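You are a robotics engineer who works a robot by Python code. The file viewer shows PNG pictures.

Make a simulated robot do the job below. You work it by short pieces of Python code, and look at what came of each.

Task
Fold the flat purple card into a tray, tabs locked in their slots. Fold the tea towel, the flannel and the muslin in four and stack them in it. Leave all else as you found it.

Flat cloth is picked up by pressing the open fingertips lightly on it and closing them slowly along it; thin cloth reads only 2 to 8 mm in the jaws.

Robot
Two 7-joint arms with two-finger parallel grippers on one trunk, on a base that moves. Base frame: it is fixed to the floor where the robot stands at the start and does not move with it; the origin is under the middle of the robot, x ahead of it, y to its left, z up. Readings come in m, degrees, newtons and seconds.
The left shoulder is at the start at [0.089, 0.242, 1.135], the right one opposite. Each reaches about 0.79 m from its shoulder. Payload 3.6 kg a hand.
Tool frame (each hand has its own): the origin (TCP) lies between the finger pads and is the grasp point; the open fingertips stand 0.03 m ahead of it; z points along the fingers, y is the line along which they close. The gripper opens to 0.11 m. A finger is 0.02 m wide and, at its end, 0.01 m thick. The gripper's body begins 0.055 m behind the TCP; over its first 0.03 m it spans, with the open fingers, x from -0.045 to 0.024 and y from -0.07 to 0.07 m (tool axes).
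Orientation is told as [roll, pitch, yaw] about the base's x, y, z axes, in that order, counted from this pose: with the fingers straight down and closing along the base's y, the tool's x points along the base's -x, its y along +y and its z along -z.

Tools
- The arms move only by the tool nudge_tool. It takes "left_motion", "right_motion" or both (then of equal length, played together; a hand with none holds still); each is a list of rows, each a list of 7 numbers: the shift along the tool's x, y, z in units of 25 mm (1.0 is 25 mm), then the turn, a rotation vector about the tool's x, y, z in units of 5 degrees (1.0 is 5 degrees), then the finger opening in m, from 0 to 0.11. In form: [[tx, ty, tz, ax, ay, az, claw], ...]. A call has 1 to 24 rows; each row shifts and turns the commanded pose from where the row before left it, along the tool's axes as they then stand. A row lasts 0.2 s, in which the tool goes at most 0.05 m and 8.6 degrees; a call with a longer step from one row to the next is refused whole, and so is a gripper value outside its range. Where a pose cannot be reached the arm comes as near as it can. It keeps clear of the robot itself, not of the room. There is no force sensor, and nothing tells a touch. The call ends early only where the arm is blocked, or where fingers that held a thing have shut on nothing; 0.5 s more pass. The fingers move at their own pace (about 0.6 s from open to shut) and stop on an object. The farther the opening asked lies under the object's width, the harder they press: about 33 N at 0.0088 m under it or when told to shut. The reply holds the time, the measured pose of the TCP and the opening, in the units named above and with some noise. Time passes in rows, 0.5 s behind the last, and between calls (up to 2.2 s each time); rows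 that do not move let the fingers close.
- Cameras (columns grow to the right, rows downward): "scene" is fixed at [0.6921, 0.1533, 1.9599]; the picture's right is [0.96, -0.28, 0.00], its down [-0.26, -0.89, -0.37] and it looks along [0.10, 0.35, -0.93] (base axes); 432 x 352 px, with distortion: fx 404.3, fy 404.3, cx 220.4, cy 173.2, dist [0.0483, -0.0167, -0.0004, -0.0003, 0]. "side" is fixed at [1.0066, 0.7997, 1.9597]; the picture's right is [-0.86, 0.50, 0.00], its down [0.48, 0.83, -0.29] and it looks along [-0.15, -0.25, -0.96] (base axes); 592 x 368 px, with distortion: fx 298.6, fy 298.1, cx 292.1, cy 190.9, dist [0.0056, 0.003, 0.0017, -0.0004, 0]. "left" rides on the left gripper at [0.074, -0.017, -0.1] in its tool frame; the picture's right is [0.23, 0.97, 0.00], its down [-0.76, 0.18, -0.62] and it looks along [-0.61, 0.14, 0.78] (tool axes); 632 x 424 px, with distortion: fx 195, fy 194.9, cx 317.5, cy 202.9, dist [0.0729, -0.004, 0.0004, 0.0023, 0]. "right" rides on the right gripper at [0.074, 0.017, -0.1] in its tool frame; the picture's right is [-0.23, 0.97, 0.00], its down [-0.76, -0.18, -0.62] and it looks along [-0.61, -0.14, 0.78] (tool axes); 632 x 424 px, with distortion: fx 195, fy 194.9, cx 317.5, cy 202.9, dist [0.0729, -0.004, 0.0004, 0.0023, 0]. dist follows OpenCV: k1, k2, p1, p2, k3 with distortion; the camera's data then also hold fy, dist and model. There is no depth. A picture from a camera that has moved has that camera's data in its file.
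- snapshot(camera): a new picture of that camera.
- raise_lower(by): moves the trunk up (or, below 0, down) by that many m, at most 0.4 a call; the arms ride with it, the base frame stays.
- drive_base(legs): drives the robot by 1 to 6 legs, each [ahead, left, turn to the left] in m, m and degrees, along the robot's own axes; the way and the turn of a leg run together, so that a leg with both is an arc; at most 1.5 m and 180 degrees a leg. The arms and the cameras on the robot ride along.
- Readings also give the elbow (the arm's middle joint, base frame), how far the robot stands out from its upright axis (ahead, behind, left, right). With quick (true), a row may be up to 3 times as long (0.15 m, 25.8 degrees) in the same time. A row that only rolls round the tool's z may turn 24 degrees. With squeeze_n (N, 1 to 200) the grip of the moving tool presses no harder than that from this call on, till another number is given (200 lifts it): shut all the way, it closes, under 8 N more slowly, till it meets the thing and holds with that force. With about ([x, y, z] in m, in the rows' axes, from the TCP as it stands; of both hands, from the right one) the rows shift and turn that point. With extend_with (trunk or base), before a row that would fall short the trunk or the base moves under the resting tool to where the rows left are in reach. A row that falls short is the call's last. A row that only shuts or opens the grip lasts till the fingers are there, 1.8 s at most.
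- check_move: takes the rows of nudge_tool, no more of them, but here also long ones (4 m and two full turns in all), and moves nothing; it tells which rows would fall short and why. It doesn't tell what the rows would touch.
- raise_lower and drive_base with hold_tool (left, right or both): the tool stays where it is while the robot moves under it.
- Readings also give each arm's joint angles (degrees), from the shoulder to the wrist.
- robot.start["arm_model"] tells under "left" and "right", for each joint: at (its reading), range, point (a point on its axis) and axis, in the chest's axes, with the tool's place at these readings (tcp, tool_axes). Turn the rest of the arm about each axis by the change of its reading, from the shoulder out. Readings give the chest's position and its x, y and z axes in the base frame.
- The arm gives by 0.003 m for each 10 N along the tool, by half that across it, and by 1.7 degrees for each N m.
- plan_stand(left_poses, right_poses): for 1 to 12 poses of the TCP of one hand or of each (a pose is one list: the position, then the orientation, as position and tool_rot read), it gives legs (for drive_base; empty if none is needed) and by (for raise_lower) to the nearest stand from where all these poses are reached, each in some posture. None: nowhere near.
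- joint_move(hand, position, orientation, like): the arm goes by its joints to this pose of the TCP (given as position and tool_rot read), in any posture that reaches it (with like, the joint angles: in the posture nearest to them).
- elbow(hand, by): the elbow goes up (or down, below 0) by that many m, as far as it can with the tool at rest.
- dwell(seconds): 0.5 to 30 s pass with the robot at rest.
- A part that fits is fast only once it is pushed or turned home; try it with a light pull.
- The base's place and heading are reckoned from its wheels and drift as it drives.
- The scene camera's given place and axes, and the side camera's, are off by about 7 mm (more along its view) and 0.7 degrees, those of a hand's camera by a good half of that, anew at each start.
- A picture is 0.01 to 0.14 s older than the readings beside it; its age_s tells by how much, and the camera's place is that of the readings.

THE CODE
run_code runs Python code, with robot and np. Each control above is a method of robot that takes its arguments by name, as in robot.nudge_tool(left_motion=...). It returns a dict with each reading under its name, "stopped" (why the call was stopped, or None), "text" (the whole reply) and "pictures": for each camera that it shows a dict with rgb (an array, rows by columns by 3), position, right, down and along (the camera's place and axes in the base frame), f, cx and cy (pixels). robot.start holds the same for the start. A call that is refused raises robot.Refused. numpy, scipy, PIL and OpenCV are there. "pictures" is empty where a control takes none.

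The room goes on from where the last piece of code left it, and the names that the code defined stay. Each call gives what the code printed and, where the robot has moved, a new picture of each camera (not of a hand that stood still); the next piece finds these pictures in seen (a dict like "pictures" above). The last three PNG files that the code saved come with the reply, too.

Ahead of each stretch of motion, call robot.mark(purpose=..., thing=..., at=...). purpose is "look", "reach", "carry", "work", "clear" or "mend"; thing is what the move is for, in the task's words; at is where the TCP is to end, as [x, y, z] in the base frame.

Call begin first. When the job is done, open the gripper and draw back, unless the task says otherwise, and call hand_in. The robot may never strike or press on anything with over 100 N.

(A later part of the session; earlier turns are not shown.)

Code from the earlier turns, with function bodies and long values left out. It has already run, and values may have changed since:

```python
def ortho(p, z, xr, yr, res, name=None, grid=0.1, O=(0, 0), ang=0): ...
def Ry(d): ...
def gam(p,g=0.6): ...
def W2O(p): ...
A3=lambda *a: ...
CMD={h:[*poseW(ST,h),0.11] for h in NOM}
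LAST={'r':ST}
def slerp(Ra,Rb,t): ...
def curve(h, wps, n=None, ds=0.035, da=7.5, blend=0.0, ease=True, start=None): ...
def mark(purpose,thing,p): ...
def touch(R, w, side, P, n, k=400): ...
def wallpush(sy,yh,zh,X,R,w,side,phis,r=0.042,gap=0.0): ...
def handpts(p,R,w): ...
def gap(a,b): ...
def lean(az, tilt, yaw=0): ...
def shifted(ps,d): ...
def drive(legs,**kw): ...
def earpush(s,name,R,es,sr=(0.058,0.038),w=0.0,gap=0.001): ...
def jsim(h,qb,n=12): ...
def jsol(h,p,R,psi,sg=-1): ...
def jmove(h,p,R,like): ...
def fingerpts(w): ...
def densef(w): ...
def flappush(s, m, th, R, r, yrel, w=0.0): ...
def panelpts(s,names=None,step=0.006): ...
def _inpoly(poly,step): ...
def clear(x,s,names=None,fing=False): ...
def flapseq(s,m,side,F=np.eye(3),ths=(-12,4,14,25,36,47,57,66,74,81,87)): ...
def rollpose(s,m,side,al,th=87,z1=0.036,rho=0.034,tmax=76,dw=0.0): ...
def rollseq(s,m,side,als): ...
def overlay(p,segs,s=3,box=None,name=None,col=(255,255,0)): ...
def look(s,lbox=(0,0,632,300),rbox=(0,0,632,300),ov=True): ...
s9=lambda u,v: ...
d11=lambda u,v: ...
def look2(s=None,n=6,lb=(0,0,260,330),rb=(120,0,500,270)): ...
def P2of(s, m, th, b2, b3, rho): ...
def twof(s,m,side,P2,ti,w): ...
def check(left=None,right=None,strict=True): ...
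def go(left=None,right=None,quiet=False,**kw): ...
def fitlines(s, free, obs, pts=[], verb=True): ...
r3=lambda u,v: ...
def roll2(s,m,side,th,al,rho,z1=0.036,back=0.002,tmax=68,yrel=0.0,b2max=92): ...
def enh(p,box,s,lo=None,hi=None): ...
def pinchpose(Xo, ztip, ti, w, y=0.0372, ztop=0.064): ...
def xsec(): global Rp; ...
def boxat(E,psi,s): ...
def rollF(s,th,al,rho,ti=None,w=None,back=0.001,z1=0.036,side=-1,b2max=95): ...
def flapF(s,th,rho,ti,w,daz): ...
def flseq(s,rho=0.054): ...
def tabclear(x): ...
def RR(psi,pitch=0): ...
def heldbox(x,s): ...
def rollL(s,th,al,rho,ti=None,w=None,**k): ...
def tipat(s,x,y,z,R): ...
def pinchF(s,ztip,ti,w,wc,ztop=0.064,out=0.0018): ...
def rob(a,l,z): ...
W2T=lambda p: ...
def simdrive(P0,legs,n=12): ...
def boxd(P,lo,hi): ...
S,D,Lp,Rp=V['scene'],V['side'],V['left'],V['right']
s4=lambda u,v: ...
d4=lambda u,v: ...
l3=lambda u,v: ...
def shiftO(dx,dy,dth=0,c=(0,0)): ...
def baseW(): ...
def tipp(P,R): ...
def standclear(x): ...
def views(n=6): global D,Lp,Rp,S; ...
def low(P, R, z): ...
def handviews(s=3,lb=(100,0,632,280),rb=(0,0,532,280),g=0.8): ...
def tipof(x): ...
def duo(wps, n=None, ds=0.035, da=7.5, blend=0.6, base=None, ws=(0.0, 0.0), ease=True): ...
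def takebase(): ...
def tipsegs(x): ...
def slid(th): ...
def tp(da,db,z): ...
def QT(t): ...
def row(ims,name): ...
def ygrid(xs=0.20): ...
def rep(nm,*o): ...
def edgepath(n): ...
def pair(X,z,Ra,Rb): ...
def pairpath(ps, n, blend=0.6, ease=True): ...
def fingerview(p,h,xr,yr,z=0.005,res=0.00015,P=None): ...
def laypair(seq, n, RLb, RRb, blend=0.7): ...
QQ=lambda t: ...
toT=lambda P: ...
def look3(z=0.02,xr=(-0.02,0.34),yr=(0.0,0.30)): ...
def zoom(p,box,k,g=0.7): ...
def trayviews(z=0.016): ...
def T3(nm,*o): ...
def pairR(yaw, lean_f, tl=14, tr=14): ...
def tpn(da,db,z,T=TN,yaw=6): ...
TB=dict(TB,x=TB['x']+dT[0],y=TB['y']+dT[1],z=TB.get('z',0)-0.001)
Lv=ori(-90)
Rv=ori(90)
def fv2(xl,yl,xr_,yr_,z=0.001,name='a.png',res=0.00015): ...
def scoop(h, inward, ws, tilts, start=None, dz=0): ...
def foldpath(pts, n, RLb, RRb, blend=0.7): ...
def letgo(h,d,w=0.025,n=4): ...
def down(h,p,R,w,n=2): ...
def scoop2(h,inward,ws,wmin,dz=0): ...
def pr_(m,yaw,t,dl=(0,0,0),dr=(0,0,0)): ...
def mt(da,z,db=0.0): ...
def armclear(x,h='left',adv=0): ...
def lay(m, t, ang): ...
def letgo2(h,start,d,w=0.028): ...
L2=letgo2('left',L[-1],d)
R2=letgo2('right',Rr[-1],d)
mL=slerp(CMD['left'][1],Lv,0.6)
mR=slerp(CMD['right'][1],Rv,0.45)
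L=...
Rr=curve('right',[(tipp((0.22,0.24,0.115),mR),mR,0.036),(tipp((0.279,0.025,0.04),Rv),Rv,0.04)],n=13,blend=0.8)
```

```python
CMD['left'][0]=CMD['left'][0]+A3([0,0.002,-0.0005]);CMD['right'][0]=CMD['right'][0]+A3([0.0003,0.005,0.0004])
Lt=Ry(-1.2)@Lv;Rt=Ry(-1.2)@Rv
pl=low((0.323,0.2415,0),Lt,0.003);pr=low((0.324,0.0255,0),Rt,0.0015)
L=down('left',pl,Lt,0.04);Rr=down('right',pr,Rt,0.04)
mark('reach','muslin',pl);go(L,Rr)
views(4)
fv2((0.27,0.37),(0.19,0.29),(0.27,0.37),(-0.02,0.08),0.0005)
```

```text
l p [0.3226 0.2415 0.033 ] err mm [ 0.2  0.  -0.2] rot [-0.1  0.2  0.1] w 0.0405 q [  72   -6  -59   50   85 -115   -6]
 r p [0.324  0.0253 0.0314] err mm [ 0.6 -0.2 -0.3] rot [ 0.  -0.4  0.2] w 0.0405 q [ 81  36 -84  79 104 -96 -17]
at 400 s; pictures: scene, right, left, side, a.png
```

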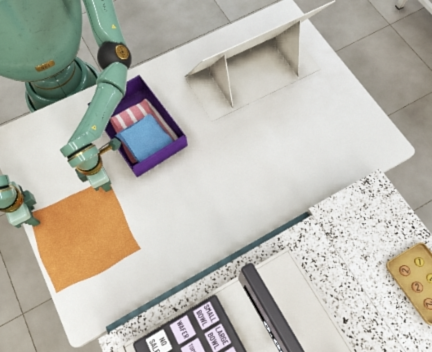

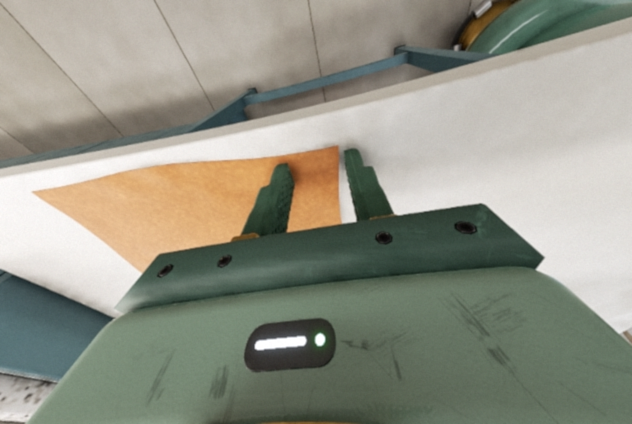

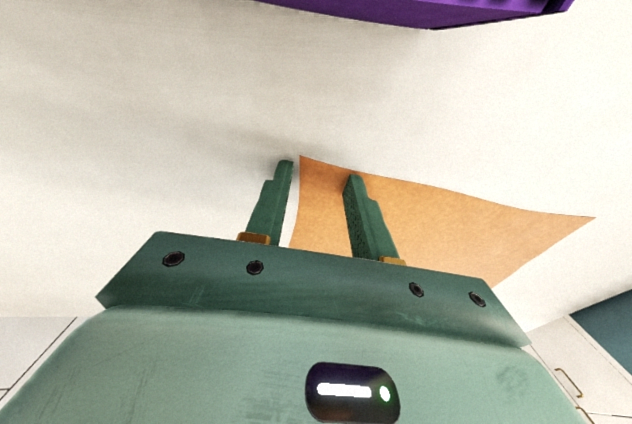

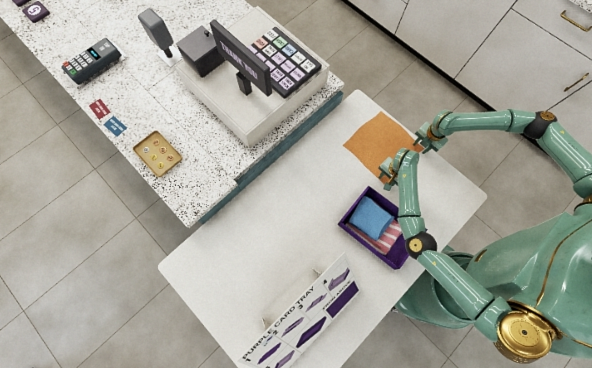

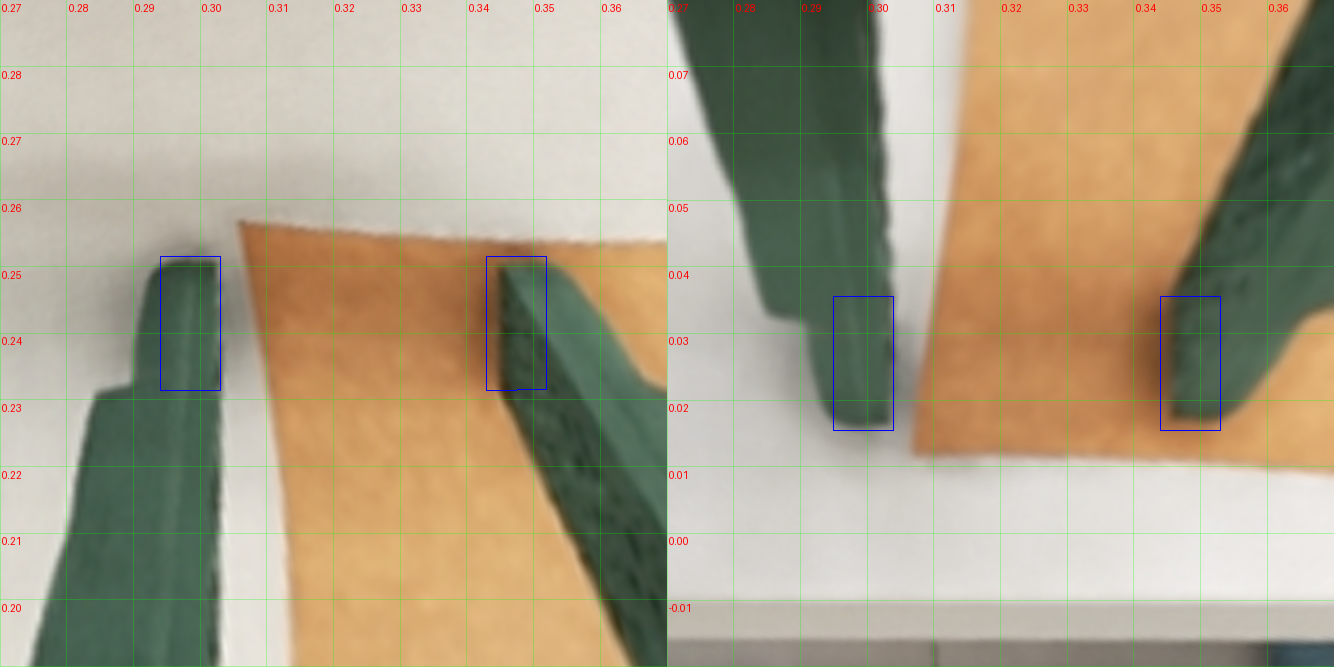

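```python
L=[[CMD['left'][0]-A3([0,0,0.0025]),Lt,0.04]];Rr=[[CMD['right'][0]-A3([0,0,0.0025]),Rt,0.04]]
r=go(L,Rr)
```

```text
l p [0.3225 0.2416 0.0329] err mm [0.1 0.1 2.2] rot [-0.2  0.1  0.1] w 0.0402 q [  72   -6  -59   50   85 -115   -7]
 r p [0.3239 0.0253 0.0314] err mm [ 0.5 -0.2  2.2] rot [ 0.  -0.4  0.2] w 0.0402 q [ 81  36 -84  79 104 -96 -17]
at 400 s; pictures: scene, side
```

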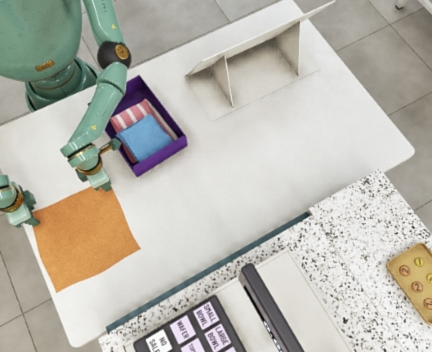

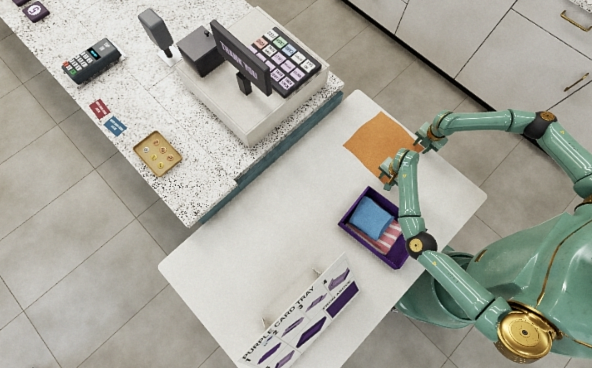

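```python
ws=[0.036,0.031,0.026,0.021,0.016,0.012,0.006,0.0,0.0];ts=[0.1,0.3,0.6,0.9,1.2,1.3,1.3,1.3,1.3]
L=scoop('left',(1,0,0),ws,ts,dz=0.0007);Rr=scoop('right',(1,0,0),ws,ts,dz=0.0007)
mark('reach','muslin',L[-1][0])
go(L,Rr,squeeze_n=30)
views(4)
row([zoom(Lp,(250,120,400,250),6,0.8),zoom(Rp,(240,110,390,240),6,0.8)],'a.png')
print(tipof(CMD['left']),tipof(CMD['right']))
```

```text
l p [0.3402 0.2416 0.0327] err mm [0.1 0.1 1.1] rot [-0.2  0.2  0.2] w 0.0021 q [  75   -9  -59   42   82 -110  -12]
 r p [0.3417 0.0265 0.0309] err mm [0.5 1.  0.8] rot [ 0.1 -0.3  0.2] w 0.0021 q [ 81  34 -83  74 103 -95 -20]
[0.3415 0.2415 0.0017] [0.3425 0.0255 0.0002]
at 402 s; pictures: scene, right, left, side, a.png
```

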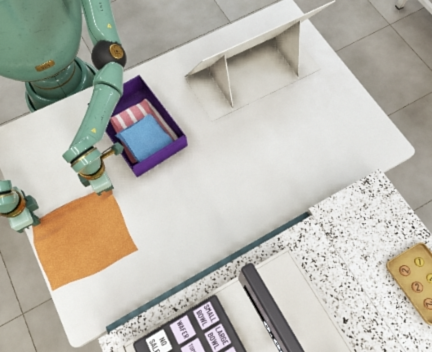

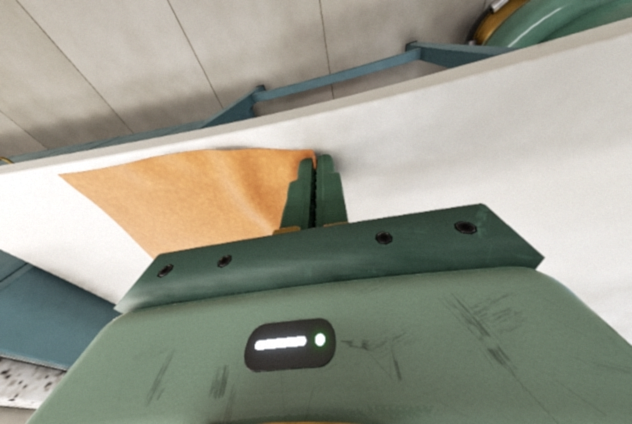

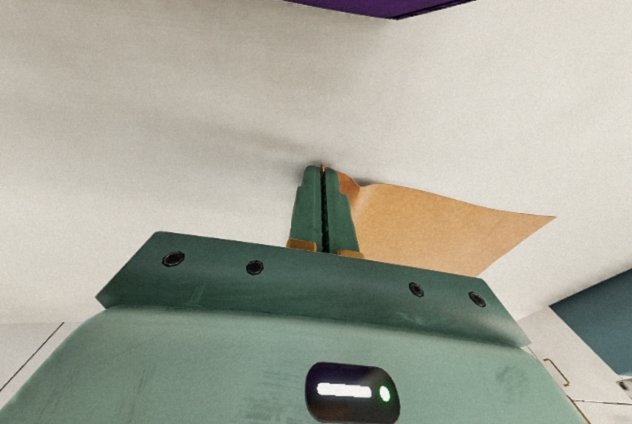

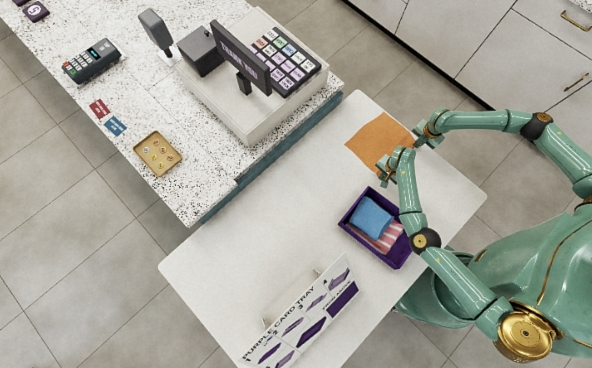

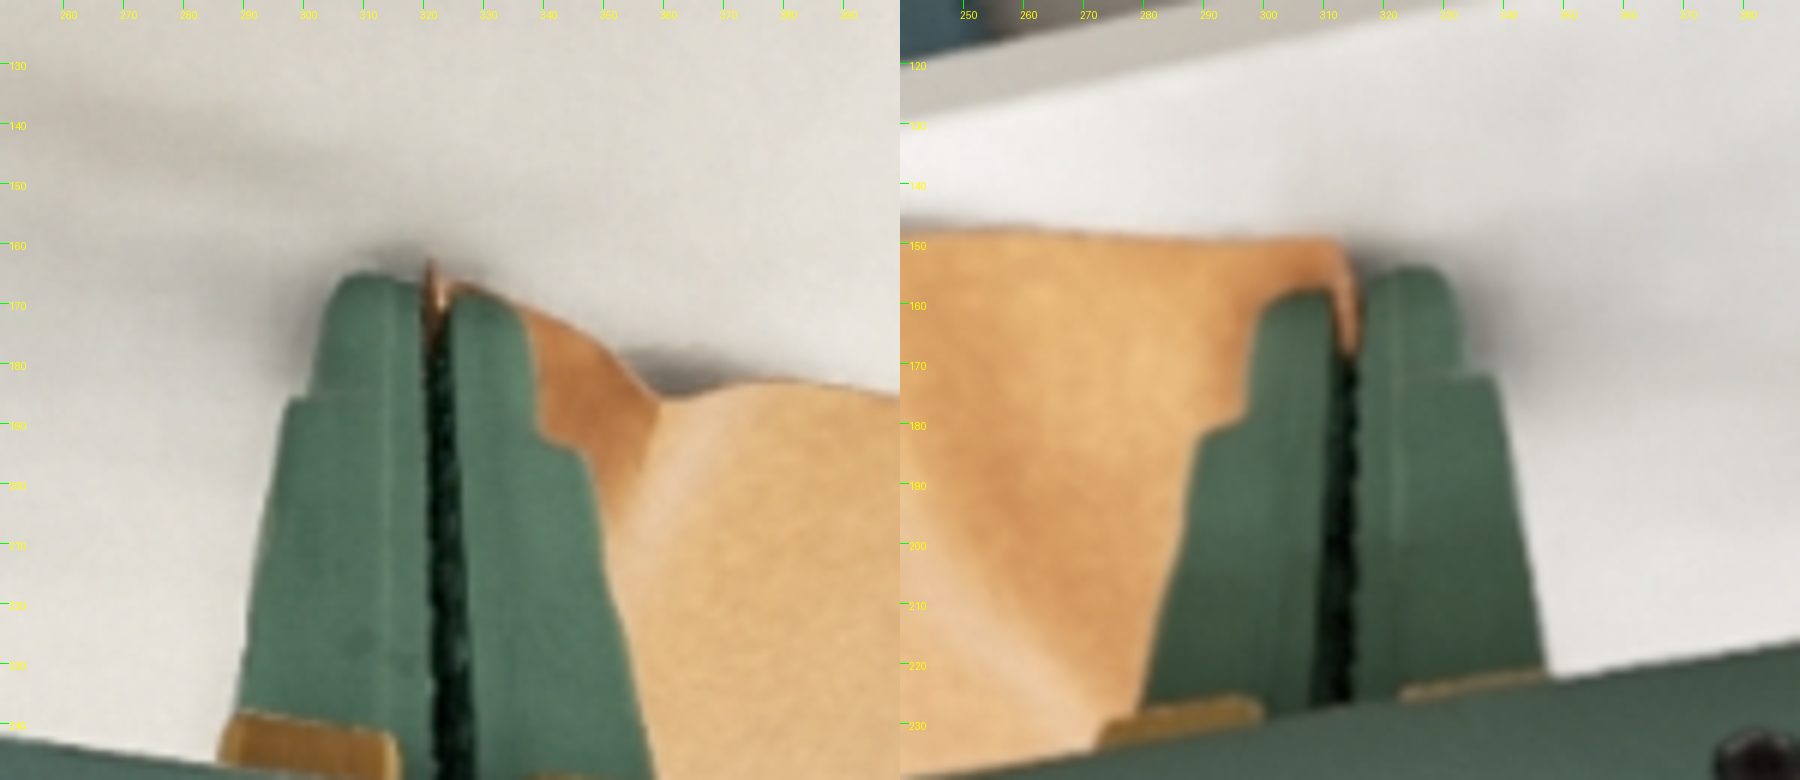

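```python
L,Rr=foldpath([(-0.012,0,0.03,2),(-0.07,0.0,0.07,4),(-0.19,0.0,0.108,4)],12,Lv,Rv)
print(tipof(L[-1]),tipof(Rr[-1]),[clear(a,TB,fing=True)[0] for a in L])
check(L,Rr)
mark('work','muslin',L[-1][0])
go(L,Rr)
views(4)
row([ortho(gam(S,0.8),0.001,(0.05,0.40),(-0.02,0.30),0.0005,None,0.05),ortho(gam(D,0.8),0.001,(0.05,0.40),(-0.02,0.30),0.0005,None,0.05)],'a.png')
row([ortho(gam(Lp,0.8),0.001,(0.1,0.40),(-0.02,0.30),0.0004,None,0.02),ortho(gam(Rp,0.8),0.001,(0.1,0.40),(-0.02,0.30),0.0004,None,0.02)],'b.png')
```

```text
[0.1515 0.2415 0.1097] [0.1525 0.0255 0.1082] [0.06, 0.072, 0.074, 0.073, 0.071, 0.069, 0.068, 0.068, 0.068, 0.069, 0.07, 0.071]
check 12 every row is in reach
 l p [0.1494 0.2415 0.1389] err mm [-0.  -0.  -0.7] rot [ 0.1 -0.2  0.2] w 0.0018 q [  81   10  -74  108  122 -136   52]
 r p [0.1501 0.0244 0.1371] err mm [-0.3 -1.1 -1. ] rot [ 0.2 -0.1  0.2] w 0.0021 q [  92   59  -88  131  114 -107   17]
at 406 s; pictures: scene, right, left, side, a.png, b.png
```

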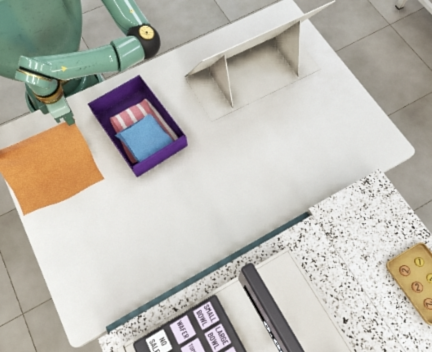

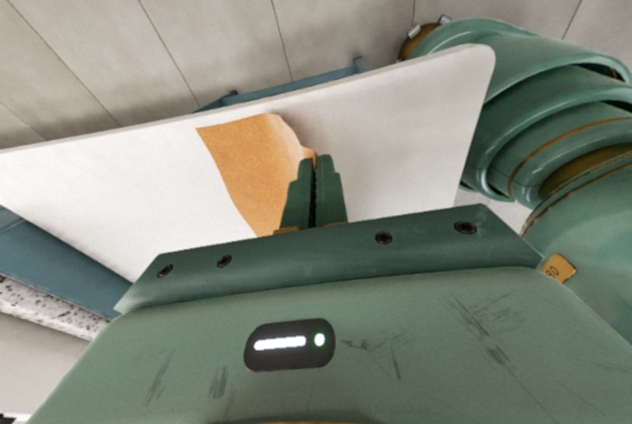

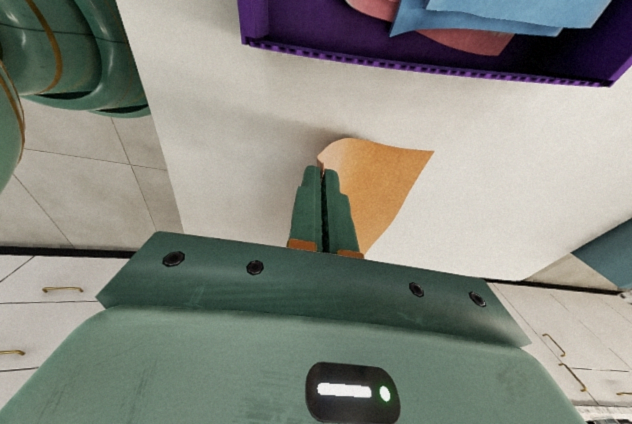

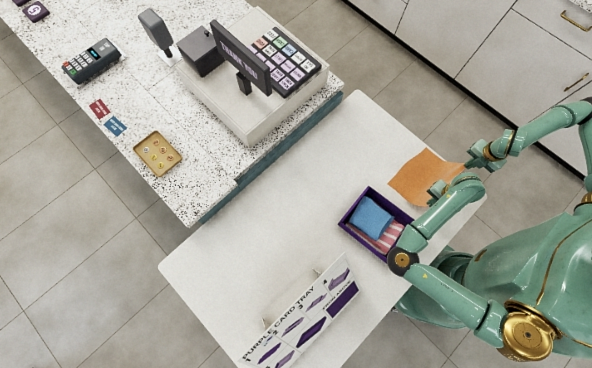

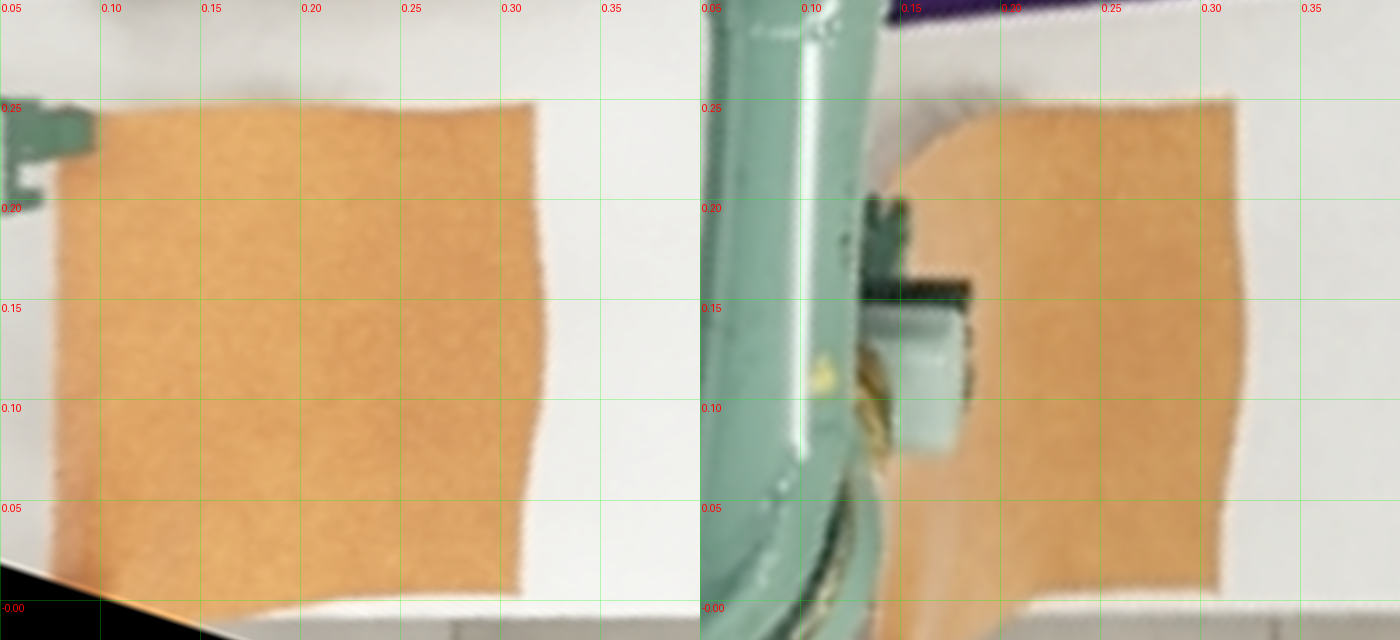

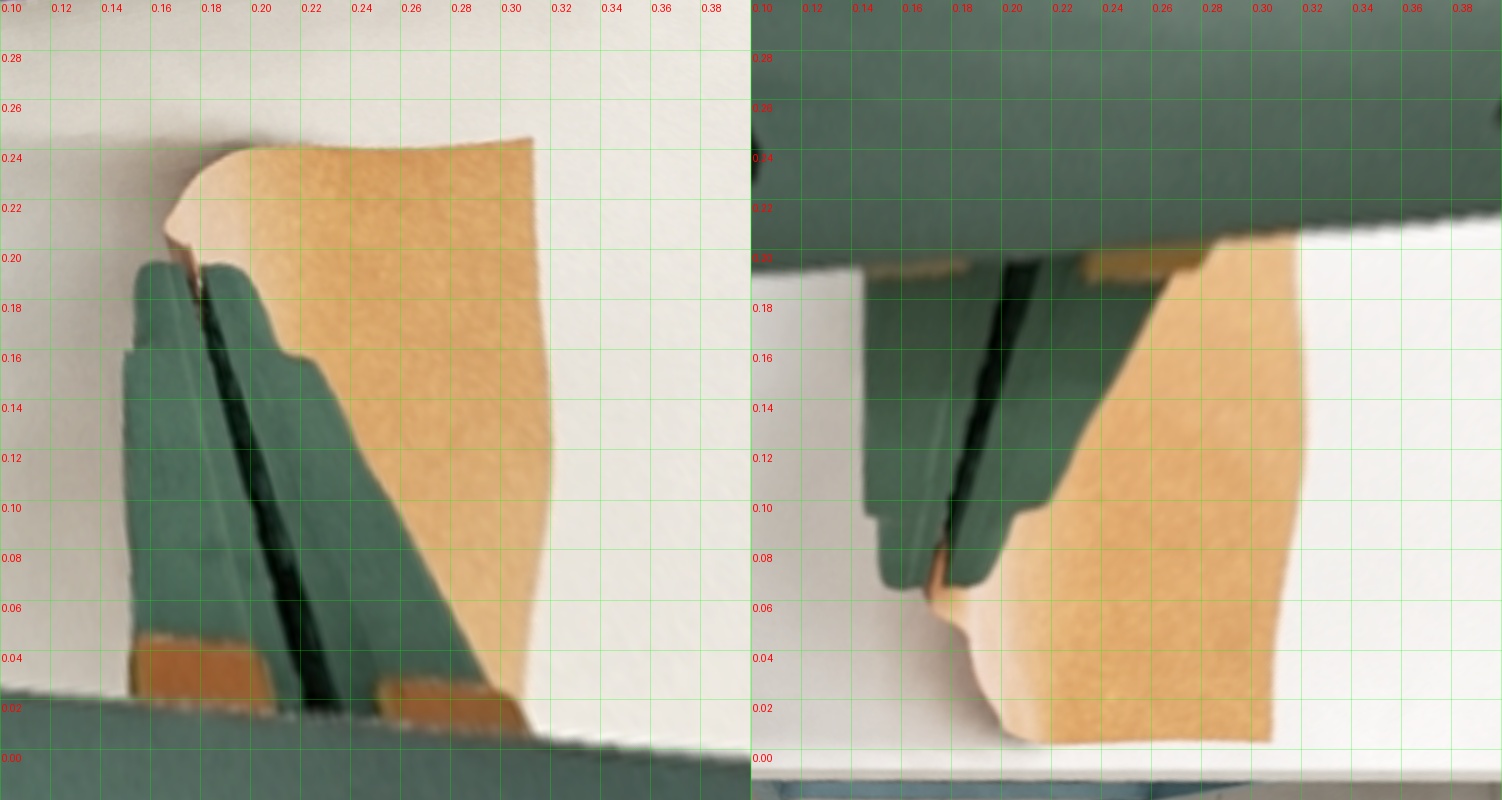

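```python
L,Rr=foldpath([(0.04,-0.003,-0.006,-2),(0.09,-0.007,-0.04,-7),(0.12,-0.009,-0.08,-10)],10,Lv,Rv)
print(tipof(L[-1]),tipof(Rr[-1]))
check(L,Rr)
mark('work','muslin',L[-1][0])
go(L,Rr)
views(4)
row([ortho(gam(S,0.8),0.002,(0.1,0.40),(-0.02,0.30),0.0005,None,0.05),ortho(gam(D,0.8),0.002,(0.1,0.40),(-0.02,0.30),0.0005,None,0.05)],'a.png')
fv2((0.16,0.35),(0.16,0.28),(0.16,0.35),(-0.03,0.09),0.001,'b.png',0.00022)
```

```text
[0.2715 0.2325 0.0297] [0.2725 0.0165 0.0282]
check 10 every row is in reach
 l p [0.2769 0.2324 0.0593] err mm [ 0.2 -0.1  0.1] rot [-0.1 -0.   0.3] w 0.0018 q [  73   -6  -59   55  105 -132    9]
 r p [0.2779 0.0164 0.0566] err mm [ 0.2 -0.1 -1.1] rot [ 0.1 -0.3  0.3] w 0.0021 q [  84   40  -86   84  120 -108  -11]
at 408 s; pictures: scene, right, left, side, a.png, b.png
```

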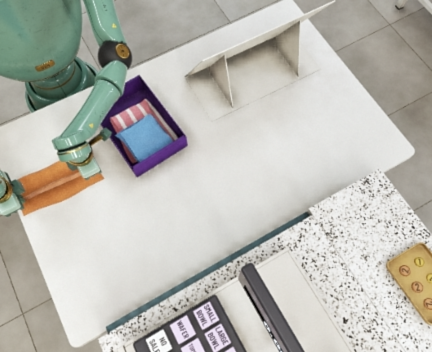

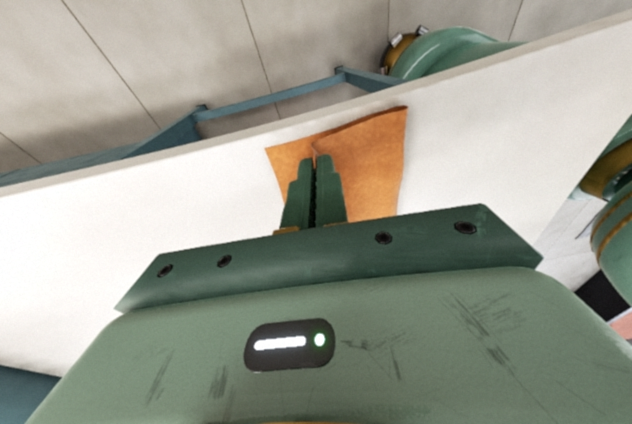

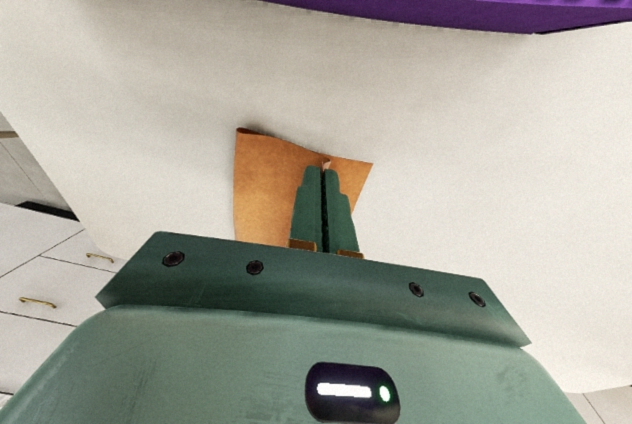

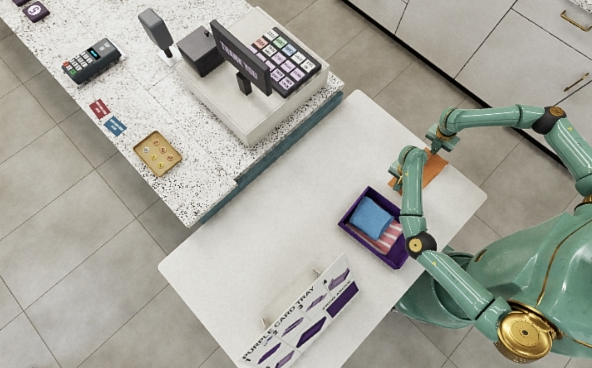

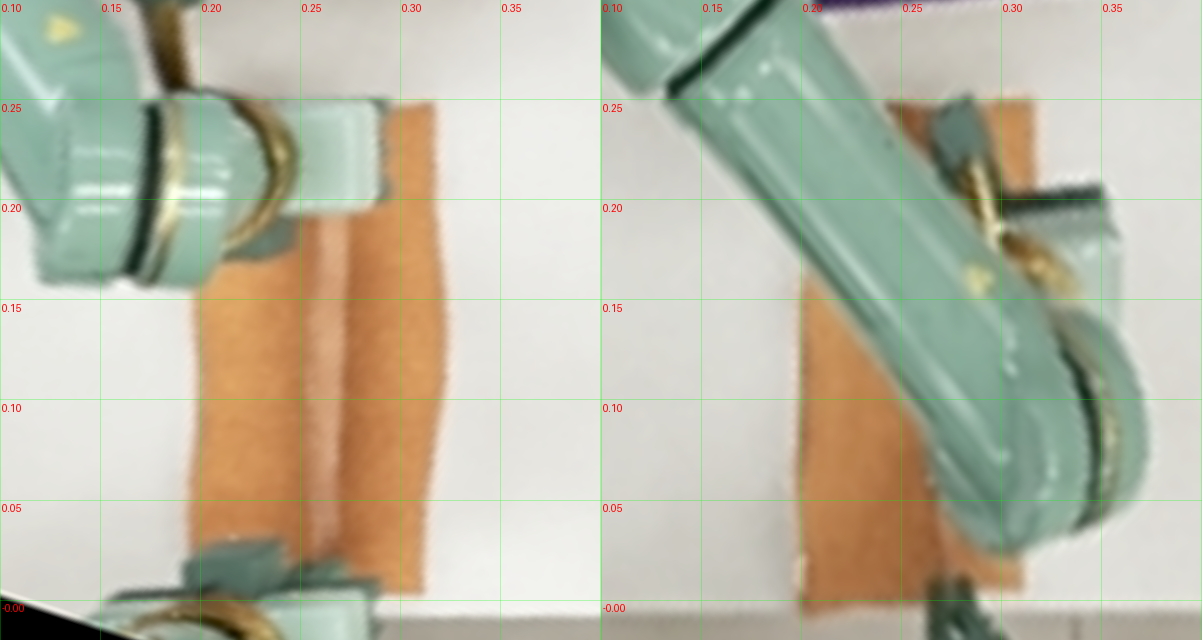

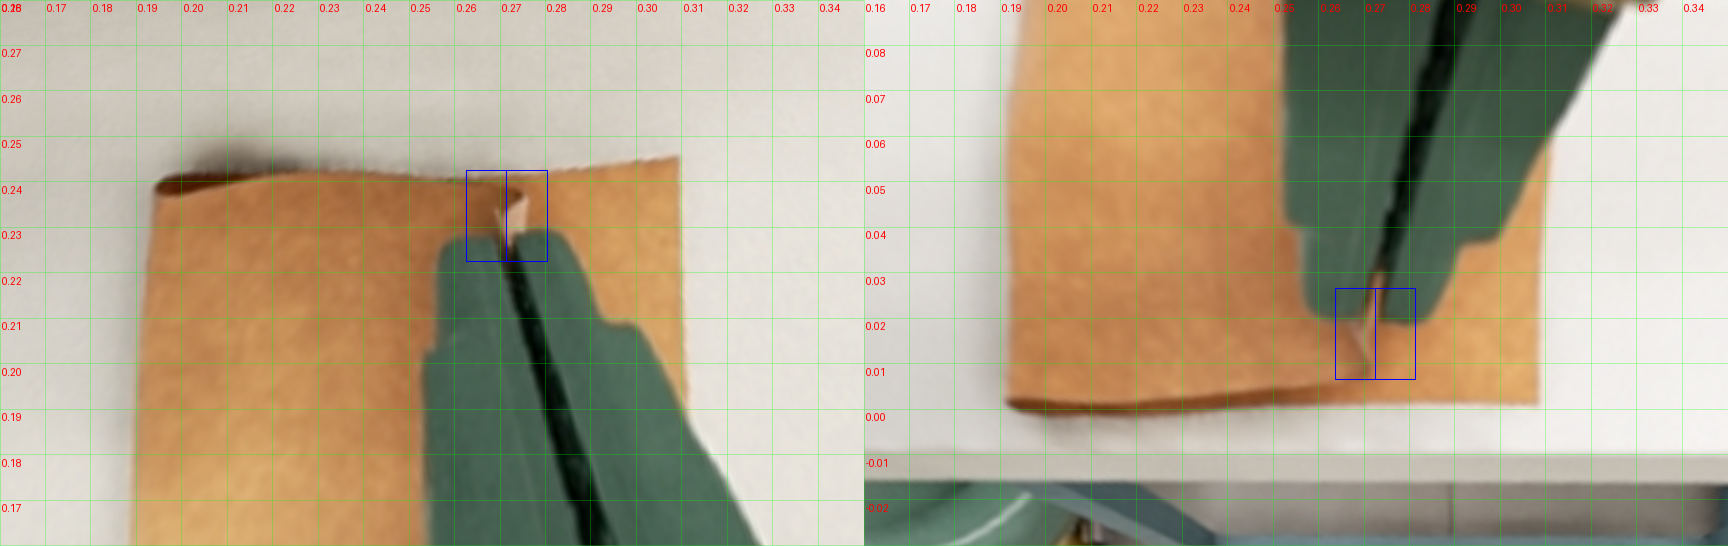

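```python
l0,r0=tipof(CMD['left']),tipof(CMD['right'])
L,Rr=laypair([(l0+A3([0.0085,-0.001,-0.0175]),r0+A3([0.0065,-0.001,-0.0175]),Ry(12))],3,Lv,Rv)
mark('work','muslin',L[-1][0]);go(L,Rr,quiet=True)
L=letgo('left',(0.025,0,0.042));Rr=letgo('right',(0.025,0,0.042))
check(L,Rr)
mark('clear','muslin',L[-1][0]);go(L,Rr)
views(4)
row([ortho(gam(S,0.8),0.002,(0.1,0.40),(-0.02,0.30),0.0005,None,0.05),ortho(gam(D,0.8),0.002,(0.1,0.40),(-0.02,0.30),0.0005,None,0.05)],'a.png')
fv2((0.16,0.35),(0.16,0.28),(0.16,0.35),(-0.03,0.09),0.001,'b.png',0.00022)
```

```text
check 4 every row is in reach
 l p [0.3108 0.2319 0.0836] err mm [-0.5  0.4  0.1] rot [-0.2 -0.1  0.2] w 0.0252 q [  81  -14  -55   33  102 -129   -4]
 r p [0.3106 0.015  0.0819] err mm [ 0.3 -0.5 -0.1] rot [ 0.2 -0.1  0.3] w 0.0249 q [  88   34  -86   72  126 -114  -14]
at 410 s; pictures: scene, right, left, side, a.png, b.png
```

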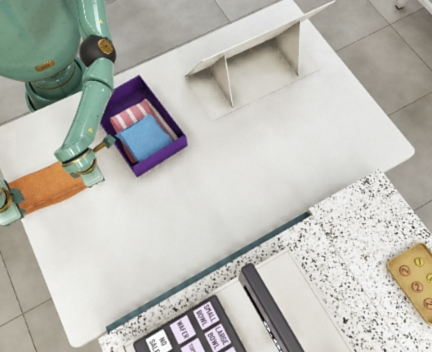

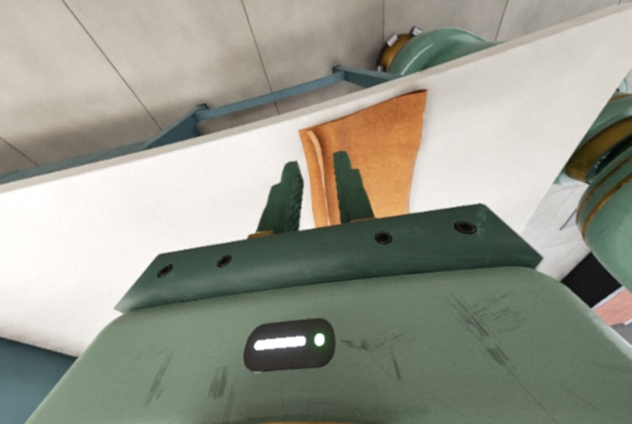

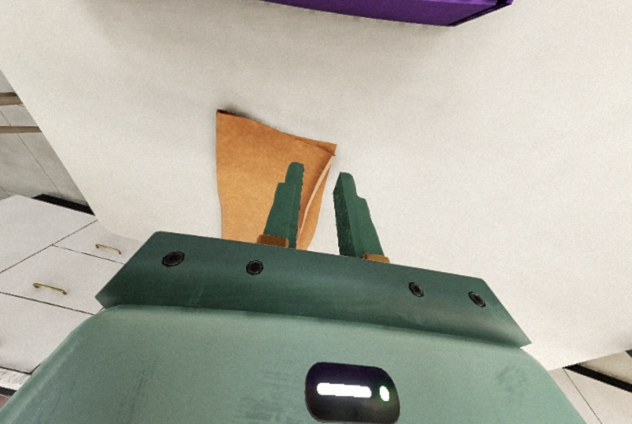

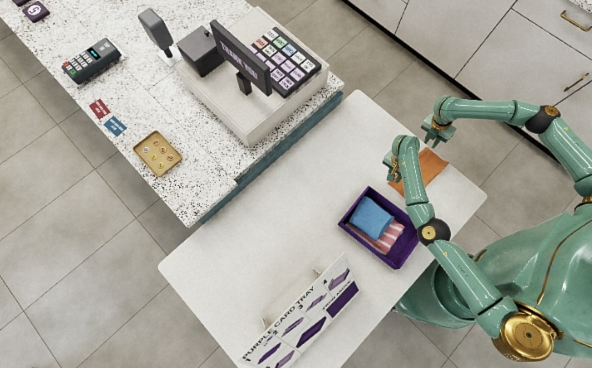

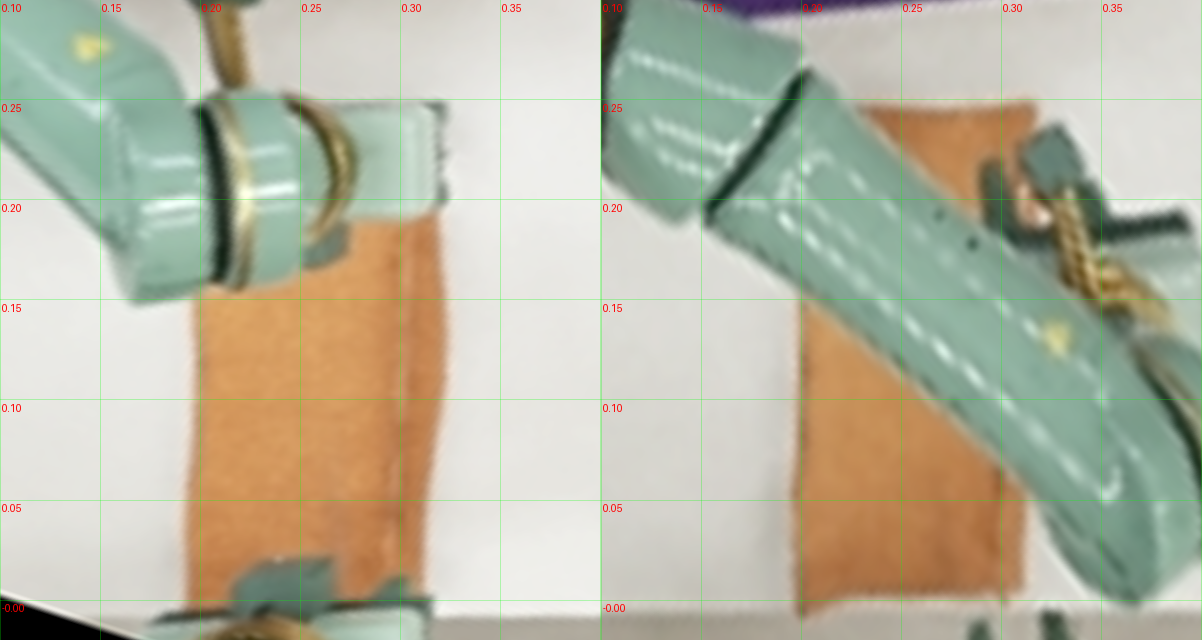

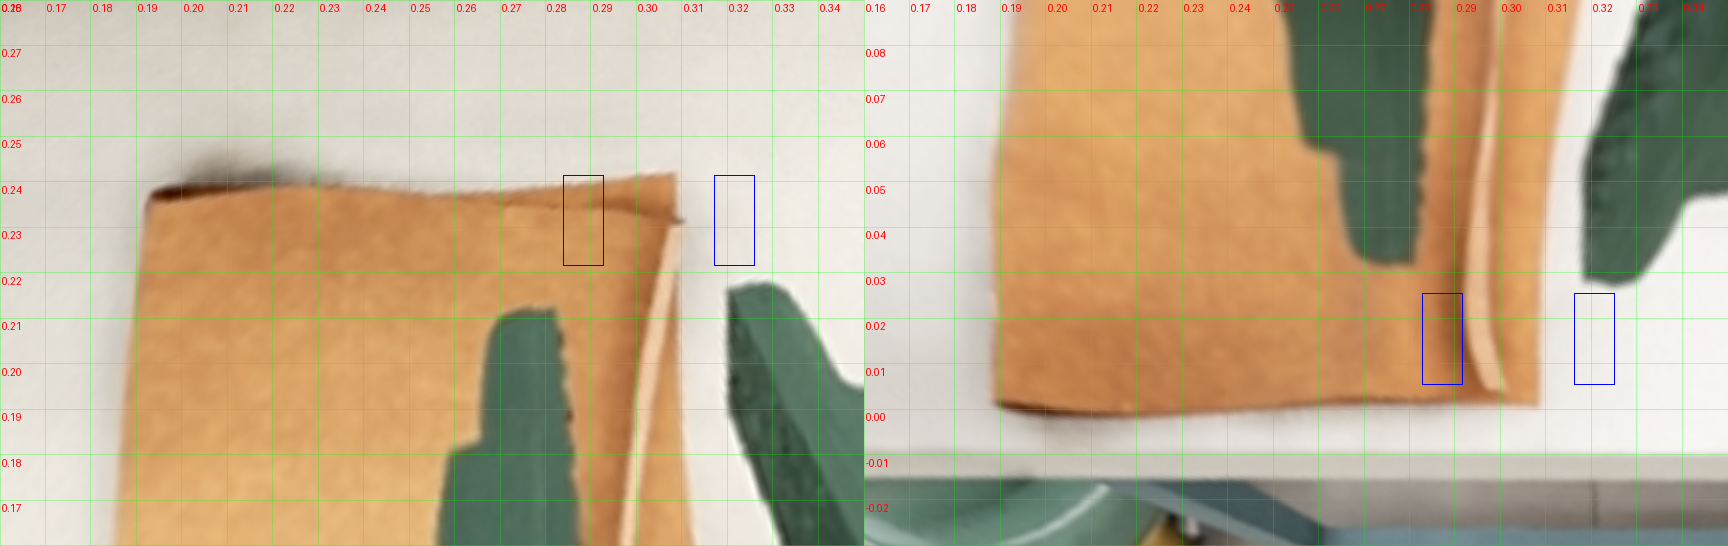

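```python
row([zoom(Lp,(270,120,370,250),8,0.9),zoom(Rp,(280,105,380,235),8,0.9)],'a.png')
```

```text
at 410 s; pictures: a.png
```

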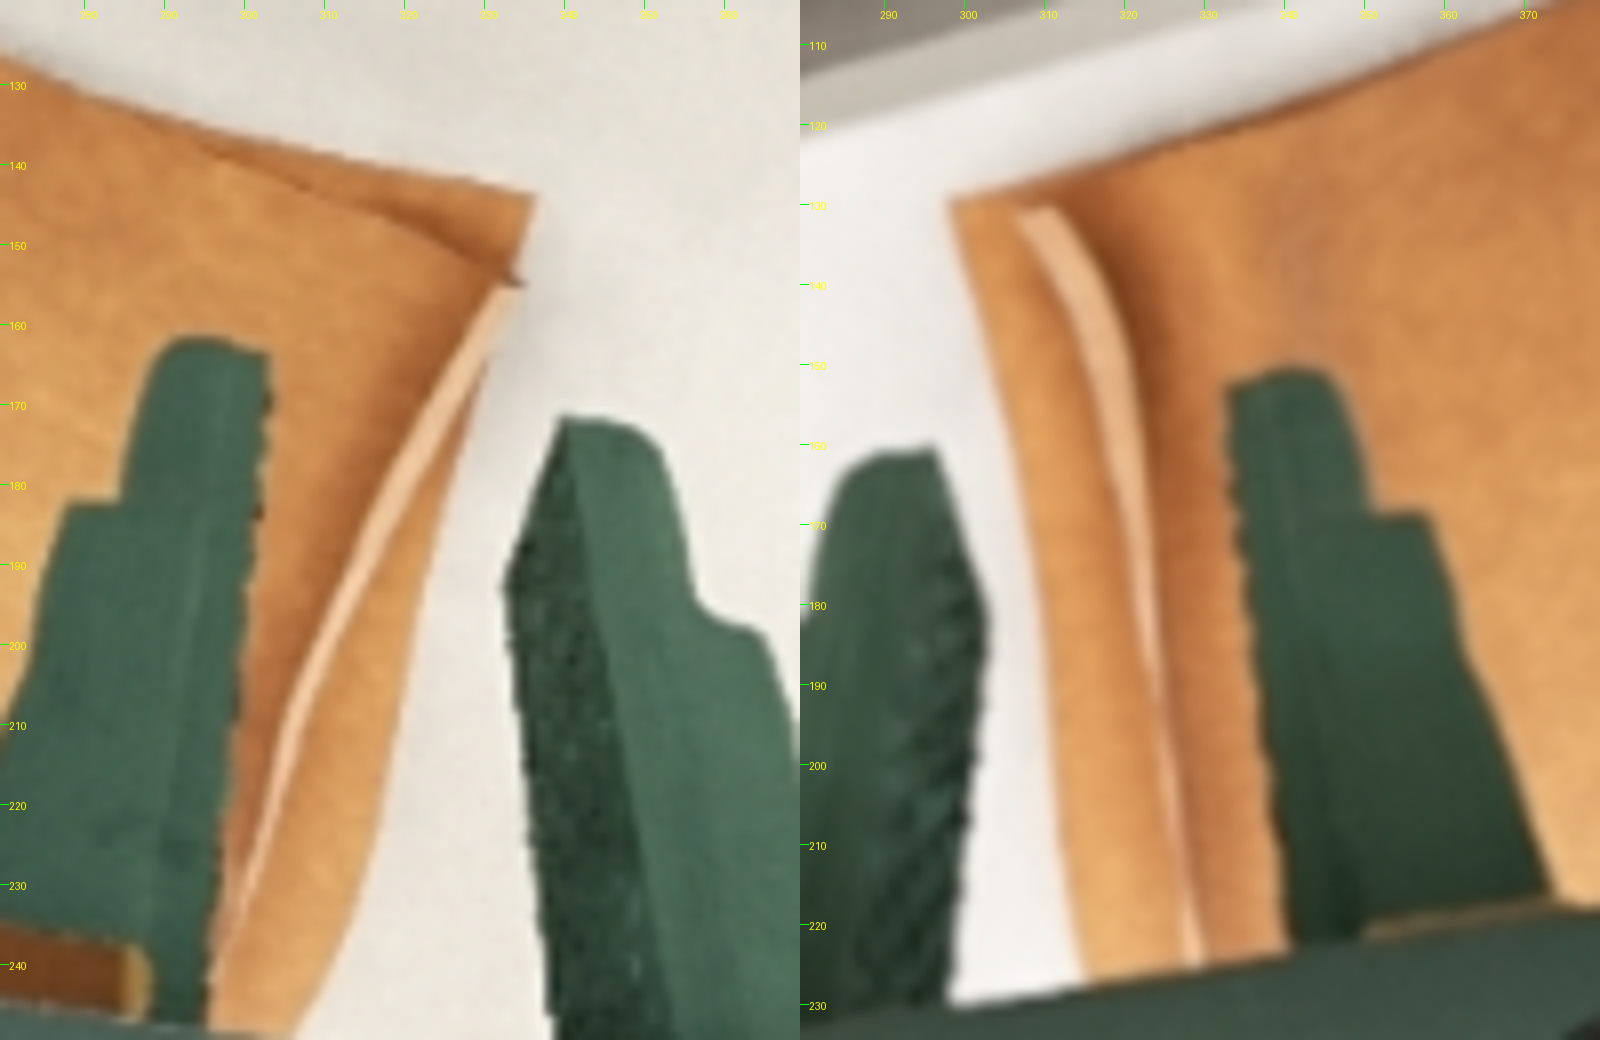

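```python
Ls=Ry(-0.6)@Lv;Rs=Ry(-0.6)@Rv
pl=tipp((0.279,0.226,0.0031),Ls);pr=tipp((0.272,0.016,0.0016),Rs)
L=curve('left',[(pl+A3([0,0,0.02]),Ls,0.012)],n=3,ease=False)+[[pl+A3([0,0,0.005]),Ls,0.012],[pl,Ls,0.012],[pl,Ls,0.012]]
Rr=curve('right',[(pr+A3([0,0,0.02]),Rs,0.012)],n=3,ease=False)+[[pr+A3([0,0,0.005]),Rs,0.012],[pr,Rs,0.012],[pr,Rs,0.012]]
ws=[0.019,0.026,0.033,0.04,0.044]
L+=scoop('left',(-1,0,0),ws,[0]*5,start=L[-1]);Rr+=scoop('right',(-1,0,0),ws,[0]*5,start=Rr[-1])
check(L,Rr)
mark('work','muslin',L[-1][0]);go(L,Rr)
views(4)
row([zoom(Lp,(240,120,400,250),6,0.9),zoom(Rp,(240,105,400,235),6,0.9)],'a.png')
row([ortho(gam(S,0.8),0.002,(0.1,0.40),(-0.02,0.30),0.0005,None,0.05),ortho(gam(D,0.8),0.002,(0.1,0.40),(-0.02,0.30),0.0005,None,0.05)],'b.png')
```

```text
check 11 every row is in reach
 l p [0.2936 0.2256 0.0345] err mm [-1.1 -0.4  1.2] rot [-0.3  0.2  0. ] w 0.0444 q [  70   -5  -61   58   88 -120    2]
 r p [0.2867 0.0166 0.0328] err mm [-1.   0.6  1. ] rot [-0.1 -0.1  0.5] w 0.0441 q [ 80  42 -84  89 104 -98 -12]
at 413 s; pictures: scene, right, left, side, a.png, b.png
```

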